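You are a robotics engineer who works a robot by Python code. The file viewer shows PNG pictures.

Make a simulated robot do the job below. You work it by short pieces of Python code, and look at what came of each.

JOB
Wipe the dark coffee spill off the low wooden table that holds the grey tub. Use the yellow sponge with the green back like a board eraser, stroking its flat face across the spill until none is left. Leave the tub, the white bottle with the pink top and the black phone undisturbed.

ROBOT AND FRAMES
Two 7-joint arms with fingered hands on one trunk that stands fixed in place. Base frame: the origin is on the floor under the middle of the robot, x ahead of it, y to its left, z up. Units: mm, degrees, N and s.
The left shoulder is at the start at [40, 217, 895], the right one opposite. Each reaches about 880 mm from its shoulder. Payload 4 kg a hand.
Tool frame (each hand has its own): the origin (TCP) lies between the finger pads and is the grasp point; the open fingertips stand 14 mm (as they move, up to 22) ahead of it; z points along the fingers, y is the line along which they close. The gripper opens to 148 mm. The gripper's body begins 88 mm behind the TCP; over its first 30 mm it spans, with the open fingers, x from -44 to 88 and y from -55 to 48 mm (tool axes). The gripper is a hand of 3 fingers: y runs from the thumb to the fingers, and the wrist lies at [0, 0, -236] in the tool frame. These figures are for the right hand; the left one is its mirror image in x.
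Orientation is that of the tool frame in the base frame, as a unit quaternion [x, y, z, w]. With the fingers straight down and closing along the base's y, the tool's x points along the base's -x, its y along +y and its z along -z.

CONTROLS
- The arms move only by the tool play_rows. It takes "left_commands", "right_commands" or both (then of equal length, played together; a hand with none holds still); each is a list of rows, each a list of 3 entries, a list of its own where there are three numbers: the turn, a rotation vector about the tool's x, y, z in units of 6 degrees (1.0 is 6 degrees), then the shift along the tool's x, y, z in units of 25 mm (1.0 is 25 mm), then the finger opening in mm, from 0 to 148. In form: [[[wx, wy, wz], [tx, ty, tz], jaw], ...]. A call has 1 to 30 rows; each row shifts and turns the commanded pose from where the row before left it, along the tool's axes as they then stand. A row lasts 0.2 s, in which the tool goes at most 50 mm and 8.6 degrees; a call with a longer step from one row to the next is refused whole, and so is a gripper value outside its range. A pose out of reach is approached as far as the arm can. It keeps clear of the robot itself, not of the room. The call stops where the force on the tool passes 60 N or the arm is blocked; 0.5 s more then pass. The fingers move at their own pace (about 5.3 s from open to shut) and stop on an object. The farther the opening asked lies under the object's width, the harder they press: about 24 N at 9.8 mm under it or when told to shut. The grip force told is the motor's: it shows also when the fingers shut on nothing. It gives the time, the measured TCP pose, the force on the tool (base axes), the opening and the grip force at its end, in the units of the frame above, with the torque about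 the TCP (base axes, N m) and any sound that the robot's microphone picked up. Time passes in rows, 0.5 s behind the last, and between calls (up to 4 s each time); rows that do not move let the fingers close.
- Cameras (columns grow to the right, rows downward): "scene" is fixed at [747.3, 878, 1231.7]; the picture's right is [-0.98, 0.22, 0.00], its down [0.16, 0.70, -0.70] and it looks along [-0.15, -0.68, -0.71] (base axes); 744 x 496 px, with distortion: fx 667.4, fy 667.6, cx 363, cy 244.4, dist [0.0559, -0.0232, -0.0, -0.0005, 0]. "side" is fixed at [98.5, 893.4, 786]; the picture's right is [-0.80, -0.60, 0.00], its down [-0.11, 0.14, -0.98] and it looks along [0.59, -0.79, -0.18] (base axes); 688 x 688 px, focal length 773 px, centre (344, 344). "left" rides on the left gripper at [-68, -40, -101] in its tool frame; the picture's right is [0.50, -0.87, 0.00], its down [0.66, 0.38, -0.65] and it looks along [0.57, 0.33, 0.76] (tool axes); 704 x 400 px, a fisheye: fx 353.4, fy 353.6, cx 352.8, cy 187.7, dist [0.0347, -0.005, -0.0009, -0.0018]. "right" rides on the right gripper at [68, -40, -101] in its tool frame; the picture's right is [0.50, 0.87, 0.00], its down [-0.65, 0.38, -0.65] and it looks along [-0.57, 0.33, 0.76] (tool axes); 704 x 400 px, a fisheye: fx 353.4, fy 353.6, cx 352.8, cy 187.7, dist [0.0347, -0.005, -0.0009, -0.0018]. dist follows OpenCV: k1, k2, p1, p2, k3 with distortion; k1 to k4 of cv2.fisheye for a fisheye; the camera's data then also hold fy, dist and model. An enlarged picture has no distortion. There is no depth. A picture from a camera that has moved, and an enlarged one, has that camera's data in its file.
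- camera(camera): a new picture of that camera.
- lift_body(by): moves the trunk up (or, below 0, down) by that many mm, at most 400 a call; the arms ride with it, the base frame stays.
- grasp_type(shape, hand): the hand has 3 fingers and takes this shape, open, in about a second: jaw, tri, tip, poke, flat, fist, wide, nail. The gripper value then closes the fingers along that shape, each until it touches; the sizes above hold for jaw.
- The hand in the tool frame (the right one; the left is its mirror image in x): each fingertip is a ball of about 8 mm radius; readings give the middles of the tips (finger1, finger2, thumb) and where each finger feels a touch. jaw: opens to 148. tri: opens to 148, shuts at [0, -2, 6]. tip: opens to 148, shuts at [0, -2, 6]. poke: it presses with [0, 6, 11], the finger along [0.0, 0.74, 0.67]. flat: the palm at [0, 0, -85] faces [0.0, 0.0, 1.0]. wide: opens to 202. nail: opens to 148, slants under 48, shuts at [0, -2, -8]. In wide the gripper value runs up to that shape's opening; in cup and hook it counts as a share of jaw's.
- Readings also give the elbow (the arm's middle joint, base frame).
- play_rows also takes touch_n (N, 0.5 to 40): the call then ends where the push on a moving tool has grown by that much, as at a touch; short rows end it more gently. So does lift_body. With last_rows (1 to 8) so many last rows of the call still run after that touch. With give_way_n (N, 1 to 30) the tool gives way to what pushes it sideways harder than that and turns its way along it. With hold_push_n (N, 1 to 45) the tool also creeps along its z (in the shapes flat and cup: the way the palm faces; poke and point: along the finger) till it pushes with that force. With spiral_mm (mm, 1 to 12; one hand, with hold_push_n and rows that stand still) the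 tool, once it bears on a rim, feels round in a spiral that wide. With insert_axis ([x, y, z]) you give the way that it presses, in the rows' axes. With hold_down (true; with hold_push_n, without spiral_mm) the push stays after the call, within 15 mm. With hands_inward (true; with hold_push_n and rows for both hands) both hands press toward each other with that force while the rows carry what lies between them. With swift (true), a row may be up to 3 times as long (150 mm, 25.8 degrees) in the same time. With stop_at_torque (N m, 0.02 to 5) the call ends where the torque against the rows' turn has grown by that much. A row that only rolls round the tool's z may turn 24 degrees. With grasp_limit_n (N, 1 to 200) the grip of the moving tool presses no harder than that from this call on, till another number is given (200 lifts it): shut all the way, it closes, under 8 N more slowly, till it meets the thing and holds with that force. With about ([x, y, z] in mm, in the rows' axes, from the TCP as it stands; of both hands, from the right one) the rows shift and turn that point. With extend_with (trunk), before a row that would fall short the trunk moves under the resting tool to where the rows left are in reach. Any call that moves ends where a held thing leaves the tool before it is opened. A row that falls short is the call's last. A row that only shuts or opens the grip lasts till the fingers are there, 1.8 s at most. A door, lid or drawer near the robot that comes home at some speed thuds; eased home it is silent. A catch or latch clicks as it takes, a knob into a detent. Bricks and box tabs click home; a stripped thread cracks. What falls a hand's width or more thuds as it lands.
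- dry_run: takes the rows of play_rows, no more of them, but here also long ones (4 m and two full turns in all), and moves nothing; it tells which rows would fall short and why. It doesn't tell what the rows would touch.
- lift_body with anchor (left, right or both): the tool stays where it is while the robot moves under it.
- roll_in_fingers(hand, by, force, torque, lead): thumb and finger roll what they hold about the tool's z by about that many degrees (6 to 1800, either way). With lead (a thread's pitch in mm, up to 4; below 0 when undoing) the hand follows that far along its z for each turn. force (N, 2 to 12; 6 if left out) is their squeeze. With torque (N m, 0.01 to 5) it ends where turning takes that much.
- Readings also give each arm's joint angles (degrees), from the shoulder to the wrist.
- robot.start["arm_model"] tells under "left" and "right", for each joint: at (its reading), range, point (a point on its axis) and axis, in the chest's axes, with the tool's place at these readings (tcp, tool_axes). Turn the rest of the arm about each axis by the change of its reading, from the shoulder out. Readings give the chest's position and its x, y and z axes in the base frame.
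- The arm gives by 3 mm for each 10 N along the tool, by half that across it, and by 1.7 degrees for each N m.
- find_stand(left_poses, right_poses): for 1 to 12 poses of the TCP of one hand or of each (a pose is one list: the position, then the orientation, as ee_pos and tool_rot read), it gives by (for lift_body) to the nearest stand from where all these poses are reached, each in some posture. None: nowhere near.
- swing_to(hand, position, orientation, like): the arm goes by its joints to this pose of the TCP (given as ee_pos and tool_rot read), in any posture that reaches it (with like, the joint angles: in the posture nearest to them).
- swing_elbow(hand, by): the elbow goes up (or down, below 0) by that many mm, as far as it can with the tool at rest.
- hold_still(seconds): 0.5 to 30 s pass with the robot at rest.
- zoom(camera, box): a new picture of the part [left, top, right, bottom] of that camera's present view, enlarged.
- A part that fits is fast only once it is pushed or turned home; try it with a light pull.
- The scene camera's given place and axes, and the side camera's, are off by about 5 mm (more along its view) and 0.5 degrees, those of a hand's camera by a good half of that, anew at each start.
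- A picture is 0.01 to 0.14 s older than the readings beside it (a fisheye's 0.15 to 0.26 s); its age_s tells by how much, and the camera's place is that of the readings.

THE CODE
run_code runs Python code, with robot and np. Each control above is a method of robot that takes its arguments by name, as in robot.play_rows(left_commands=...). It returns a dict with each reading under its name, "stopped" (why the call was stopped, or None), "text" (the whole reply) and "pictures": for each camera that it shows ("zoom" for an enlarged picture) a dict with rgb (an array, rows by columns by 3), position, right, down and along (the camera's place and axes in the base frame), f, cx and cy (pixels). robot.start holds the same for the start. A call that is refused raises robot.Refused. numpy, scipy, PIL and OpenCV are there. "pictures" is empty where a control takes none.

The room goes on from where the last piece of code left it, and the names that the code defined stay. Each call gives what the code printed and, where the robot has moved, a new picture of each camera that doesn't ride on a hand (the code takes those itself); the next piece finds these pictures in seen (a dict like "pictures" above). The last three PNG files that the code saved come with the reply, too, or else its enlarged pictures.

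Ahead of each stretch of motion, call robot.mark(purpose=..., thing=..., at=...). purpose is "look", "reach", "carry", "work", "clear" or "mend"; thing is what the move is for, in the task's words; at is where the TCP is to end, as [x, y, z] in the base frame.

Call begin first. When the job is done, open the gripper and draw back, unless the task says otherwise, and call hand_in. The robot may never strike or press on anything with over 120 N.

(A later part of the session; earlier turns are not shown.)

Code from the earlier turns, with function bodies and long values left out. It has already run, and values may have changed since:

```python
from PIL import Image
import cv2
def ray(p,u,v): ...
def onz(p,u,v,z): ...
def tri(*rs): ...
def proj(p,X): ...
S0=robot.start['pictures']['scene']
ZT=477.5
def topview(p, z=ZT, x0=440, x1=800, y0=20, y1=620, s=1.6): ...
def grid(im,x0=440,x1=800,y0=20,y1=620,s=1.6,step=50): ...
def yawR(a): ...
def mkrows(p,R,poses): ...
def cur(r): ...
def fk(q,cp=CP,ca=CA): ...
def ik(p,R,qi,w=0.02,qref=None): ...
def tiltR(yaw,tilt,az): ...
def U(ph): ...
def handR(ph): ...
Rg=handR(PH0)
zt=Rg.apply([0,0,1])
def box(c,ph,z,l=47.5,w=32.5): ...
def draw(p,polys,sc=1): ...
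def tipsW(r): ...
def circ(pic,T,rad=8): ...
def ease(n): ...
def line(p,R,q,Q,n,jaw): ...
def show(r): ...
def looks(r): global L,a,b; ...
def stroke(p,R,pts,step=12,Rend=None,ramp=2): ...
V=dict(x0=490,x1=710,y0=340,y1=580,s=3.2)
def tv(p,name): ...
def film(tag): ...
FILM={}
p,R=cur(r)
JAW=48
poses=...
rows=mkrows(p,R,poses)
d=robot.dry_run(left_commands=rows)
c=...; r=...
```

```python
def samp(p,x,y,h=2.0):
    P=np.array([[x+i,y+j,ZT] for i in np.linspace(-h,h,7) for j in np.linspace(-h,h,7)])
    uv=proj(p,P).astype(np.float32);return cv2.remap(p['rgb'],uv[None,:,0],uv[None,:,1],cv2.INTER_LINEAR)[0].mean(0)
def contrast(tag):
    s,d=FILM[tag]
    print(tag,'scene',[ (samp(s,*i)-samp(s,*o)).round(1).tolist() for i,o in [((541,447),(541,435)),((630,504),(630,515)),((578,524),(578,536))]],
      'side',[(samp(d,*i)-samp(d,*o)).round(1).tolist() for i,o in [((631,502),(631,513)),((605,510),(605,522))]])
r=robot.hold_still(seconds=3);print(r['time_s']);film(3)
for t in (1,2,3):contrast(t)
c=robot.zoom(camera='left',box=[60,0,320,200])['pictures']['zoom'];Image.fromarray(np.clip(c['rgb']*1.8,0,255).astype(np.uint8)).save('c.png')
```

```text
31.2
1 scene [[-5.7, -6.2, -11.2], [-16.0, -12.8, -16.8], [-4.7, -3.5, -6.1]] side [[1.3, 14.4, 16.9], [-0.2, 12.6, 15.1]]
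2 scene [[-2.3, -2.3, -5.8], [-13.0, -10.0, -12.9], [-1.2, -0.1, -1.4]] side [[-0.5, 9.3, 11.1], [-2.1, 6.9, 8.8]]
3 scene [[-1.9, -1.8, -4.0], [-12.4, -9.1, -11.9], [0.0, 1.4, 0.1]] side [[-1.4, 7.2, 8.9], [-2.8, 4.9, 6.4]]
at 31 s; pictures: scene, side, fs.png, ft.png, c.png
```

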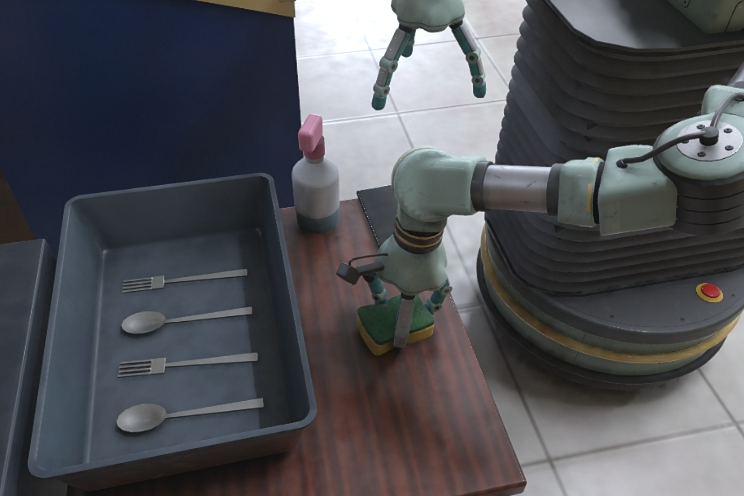

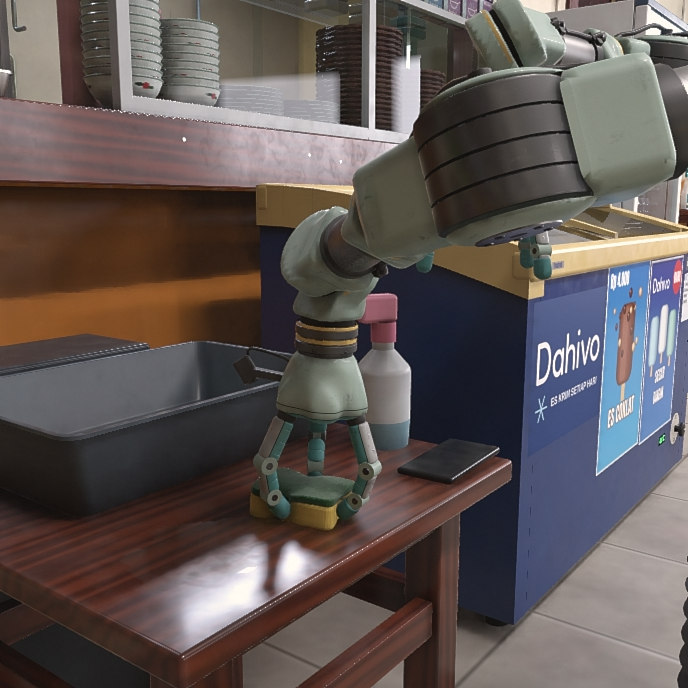

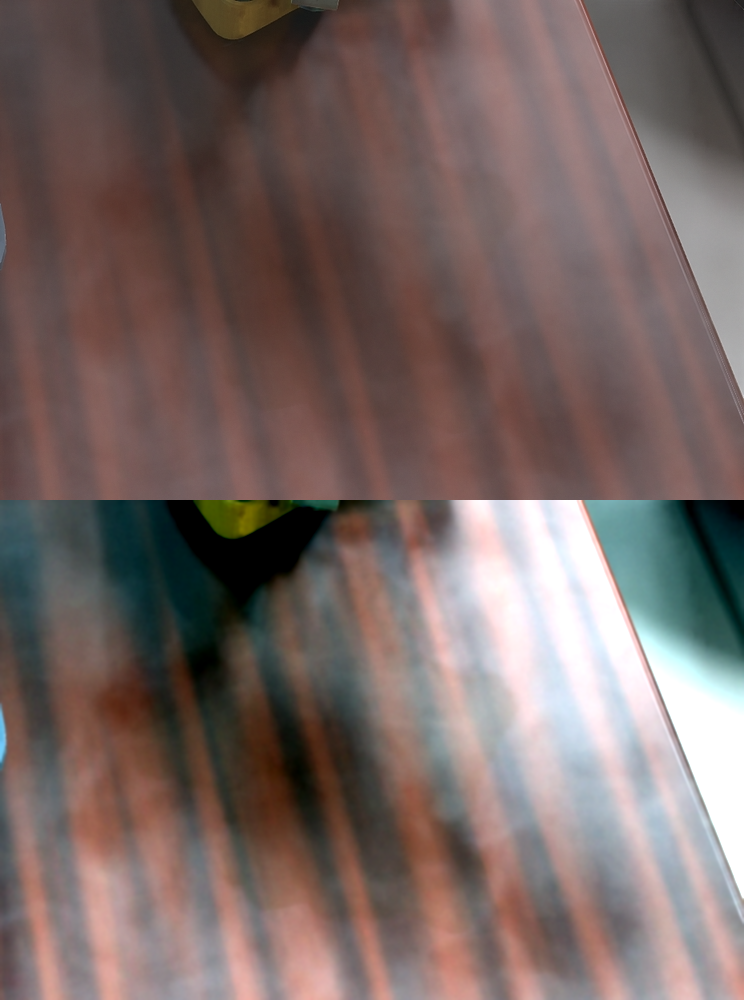

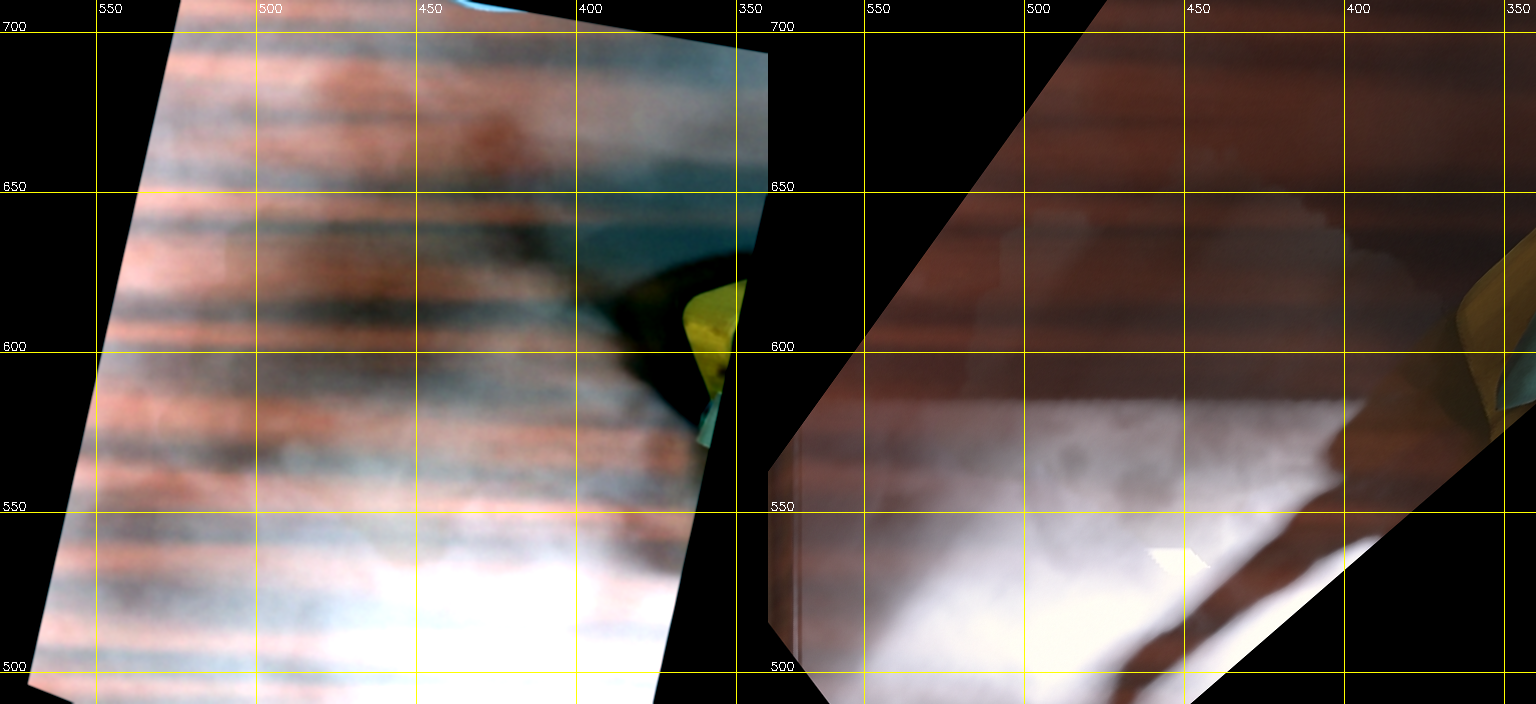

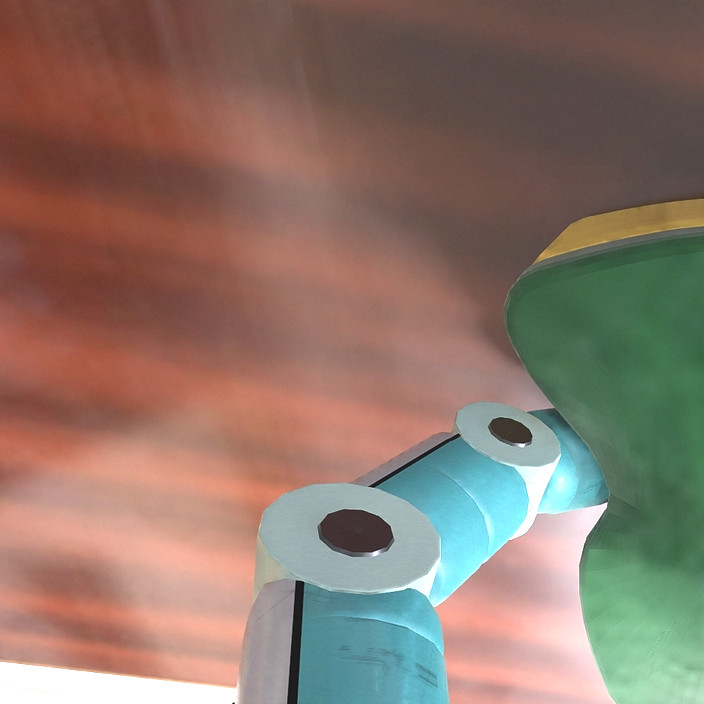

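```python
p,R=cur(r)
E=np.array([532.0,315.0,501.5]);n=7;poses=[]
for i,e in enumerate(np.r_[0,ease(n-1)]):
    t=(i+1)/n
    poses.append((p+(E-p)*e+[0,0,14*np.sin(np.pi*t)**0.8 if t<1 else 0],Rg,JAW))
robot.mark(purpose='carry',thing='yellow sponge with the green back',at=E.tolist())
r=robot.play_rows(left_commands=mkrows(p,R,poses));show(r)
if r['stopped'] is None:
    p,R=cur(r)
    robot.mark(purpose='clear',thing='yellow sponge with the green back',at=(E-130*zt).tolist())
    r=robot.play_rows(left_commands=[[[0,0,0],[0,0,0],100]]);show(r)
looks(r)
```

```text
time_s: 33.2
left_ee_pos: [532.4, 314.4, 499.5]
left_tool_rot: [-0.338, 0.94, -0.007, 0.041]
left_wrist_force: [-0.1, 0.7, 3.8]
left_torque: [0.04, -0.08, -0.01]
left_width: 48.3
left_grasp_force: 1.3
left_shape: jaw
left_fingertips: [[-31.3, 17.5, 7.9], [29.0, 15.5, 5.8], [0.2, -33.5, 7.2]]
left_joint angles: [73.2, 48.3, -92.5, 89.3, -130.4, 85.4, -31.1]
left_elbow: [292.6, 470.6, 817.1]
left joints allow a turn about the tool's z of: [150.0, -230.0]
trunk travel left (down, up): [-66.0, 440.0]
chest position: [4.2, 1.5, 893.6]
stopped None
tips [[546.0, 347.9, 493.2], [500.8, 308.0, 491.0], [554.1, 288.5, 493.7]]
time_s: 35.3
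left_ee_pos: [531.0, 313.8, 502.1]
left_tool_rot: [-0.338, 0.94, -0.007, 0.04]
left_wrist_force: [0.0, -0.1, -0.1]
left_mean force: [0.28, 0.32, 0.51]
left_torque: [0.0, 0.01, -0.02]
left_width: 100.5
left_grasp_force: 0.1
left_shape: jaw
left_fingertips: [[-51.0, 29.5, 5.8], [51.0, 28.9, 6.2], [-0.4, -58.2, 5.7]]
left_joint angles: [73.4, 48.4, -92.6, 89.6, -130.3, 85.7, -31.2]
left_elbow: [295.1, 472.6, 818.1]
left joints allow a turn about the tool's z of: [150.0, -230.0]
trunk travel left (down, up): [-66.0, 440.0]
chest position: [4.5, 1.7, 893.6]
stopped None
tips [[551.9, 369.1, 498.7], [474.0, 303.7, 491.2], [568.7, 269.2, 498.8]]
at 35 s; pictures: scene, side, l.png, a.png, b.png
```

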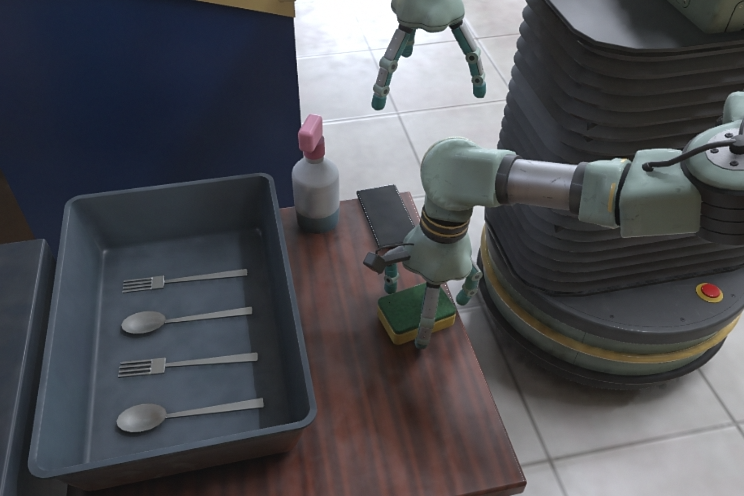

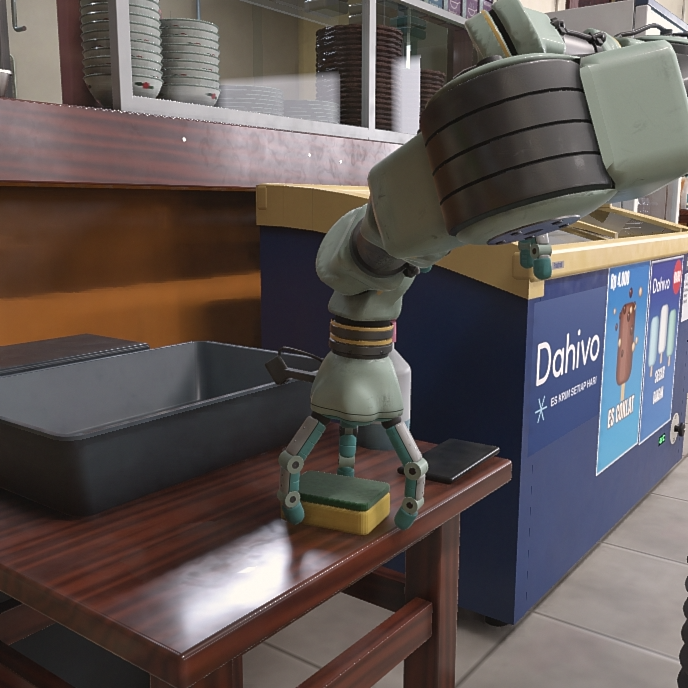

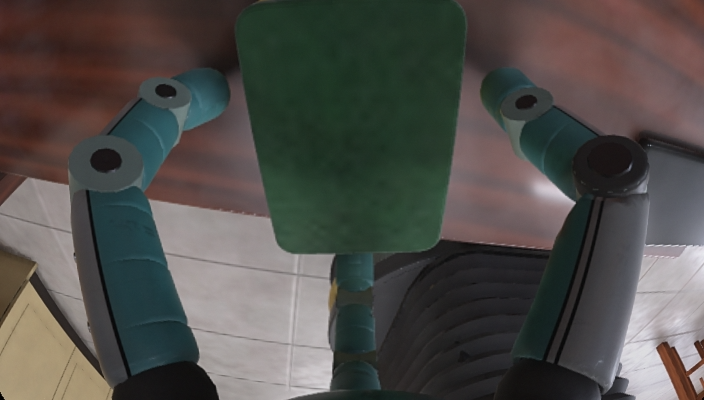

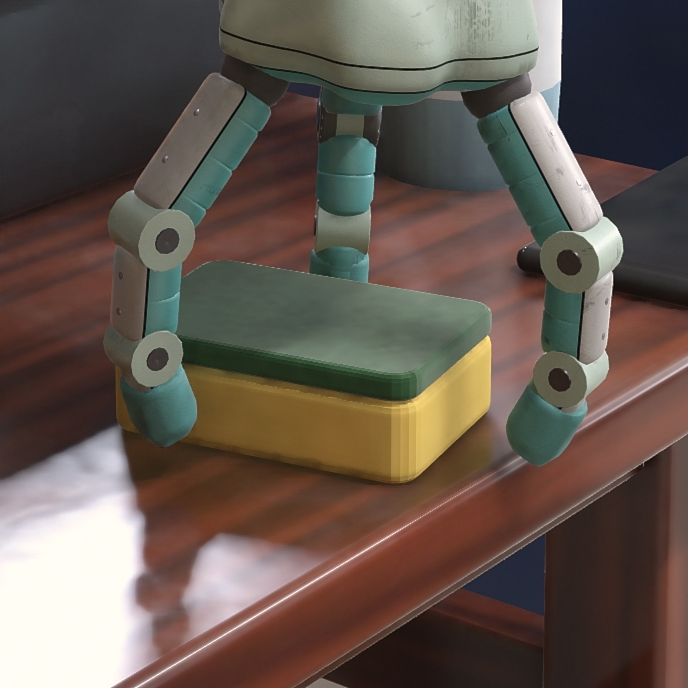

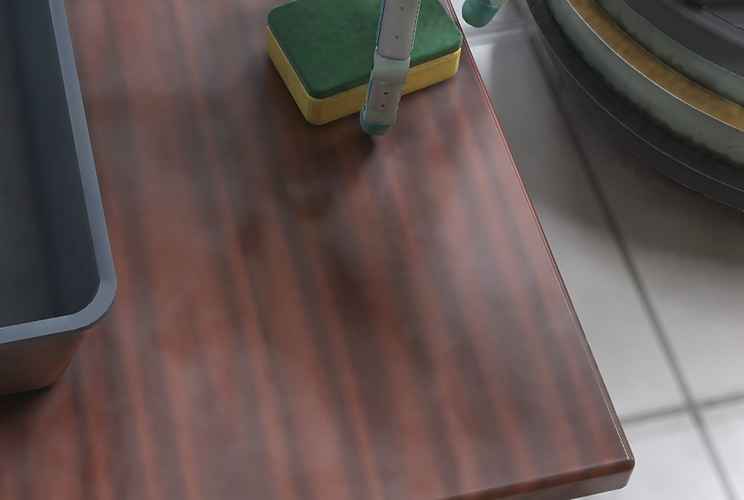

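```python
p,R=cur(r)
UP=p-160*zt
rows=mkrows(p,R,line(p,R,UP,R,8,148));print(robot.dry_run(left_commands=rows)['text'])
robot.mark(purpose='clear',thing='yellow sponge with the green back',at=UP.tolist())
r=robot.play_rows(left_commands=rows);show(r)
b=robot.zoom(camera='scene',box=[270,276,570,496])['pictures']['zoom'];Image.fromarray(b['rgb']).save('b.png')
a=robot.zoom(camera='side',box=[110,420,410,620])['pictures']['zoom'];Image.fromarray(a['rgb']).save('a.png')
S=robot.camera(camera='scene')['pictures']['scene']
Image.fromarray(np.clip(np.abs(S['rgb'].astype(int)-S0['rgb'])*3,0,255).astype(np.uint8)).save('d.png')
```

```text
every row is in reach
left fingertips at the last pose, as now bent (base frame): [[539.0, 366.0, 655.0], [461.0, 301.0, 647.0], [555.0, 267.0, 655.0]]
time_s: 37.5
left_ee_pos: [516.9, 309.8, 660.8]
left_tool_rot: [-0.34, 0.939, -0.008, 0.041]
left_wrist_force: [-0.4, 0.4, -0.1]
left_torque: [0.0, 0.03, -0.02]
left_width: 146.3
left_grasp_force: 0.0
left_shape: jaw
left_fingertips: [[-70.7, 40.4, 6.1], [70.6, 40.5, 5.8], [-0.1, -81.8, 5.0]]
left_joint angles: [92.0, 53.1, -92.3, 100.6, -126.1, 104.5, -35.5]
left_elbow: [282.0, 490.0, 901.9]
left joints allow a turn about the tool's z of: [140.0, -230.0]
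trunk travel left (down, up): [-66.0, 440.0]
chest position: [4.5, 1.7, 893.6]
stopped None
tips [[545.7, 386.2, 658.1], [437.5, 295.8, 648.2], [569.6, 247.1, 659.3]]
at 37 s; pictures: scene, side, b.png, a.png, d.png
```

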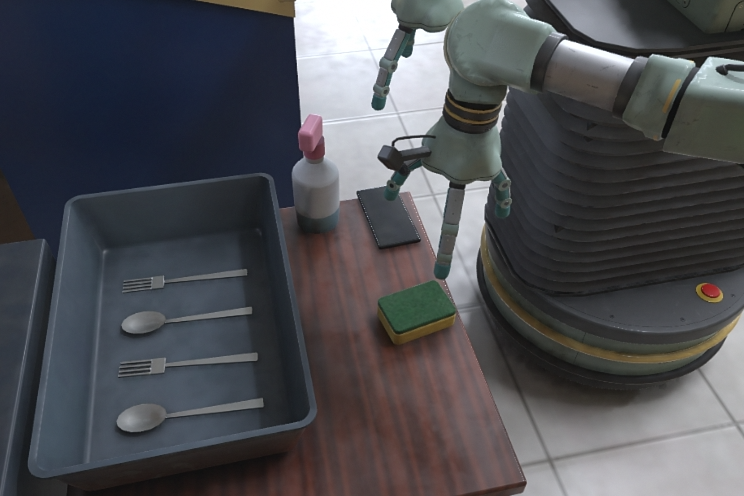

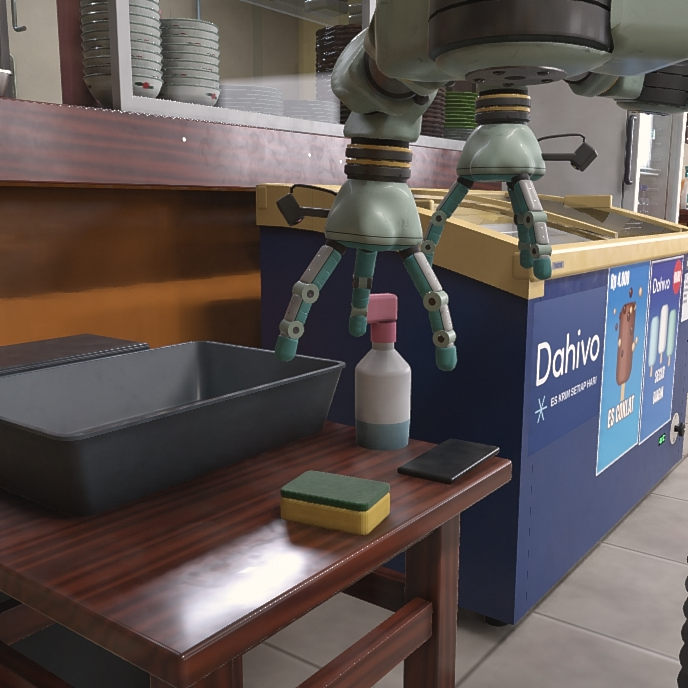

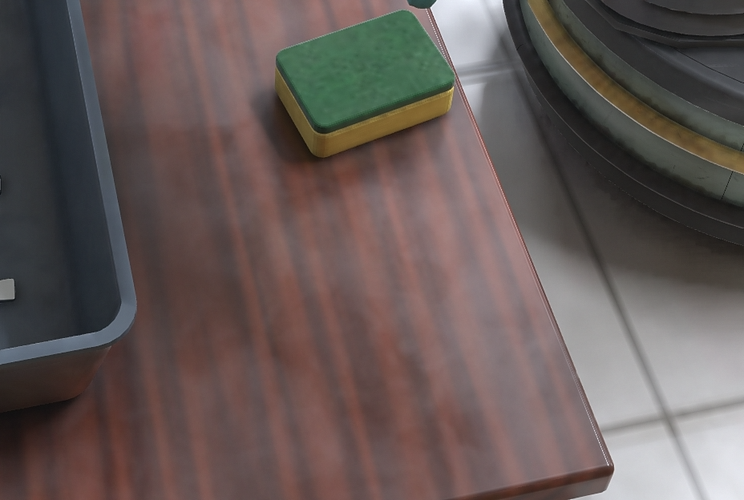

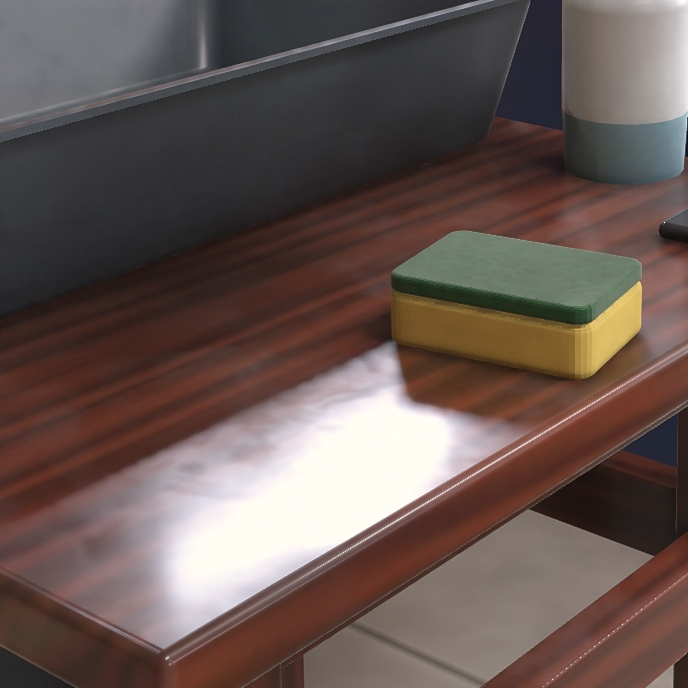

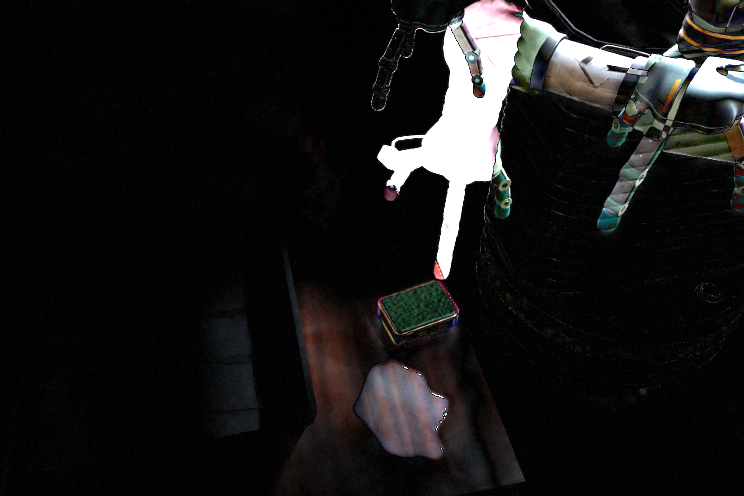

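Request:
hand_in()

```text
Handed in.
```

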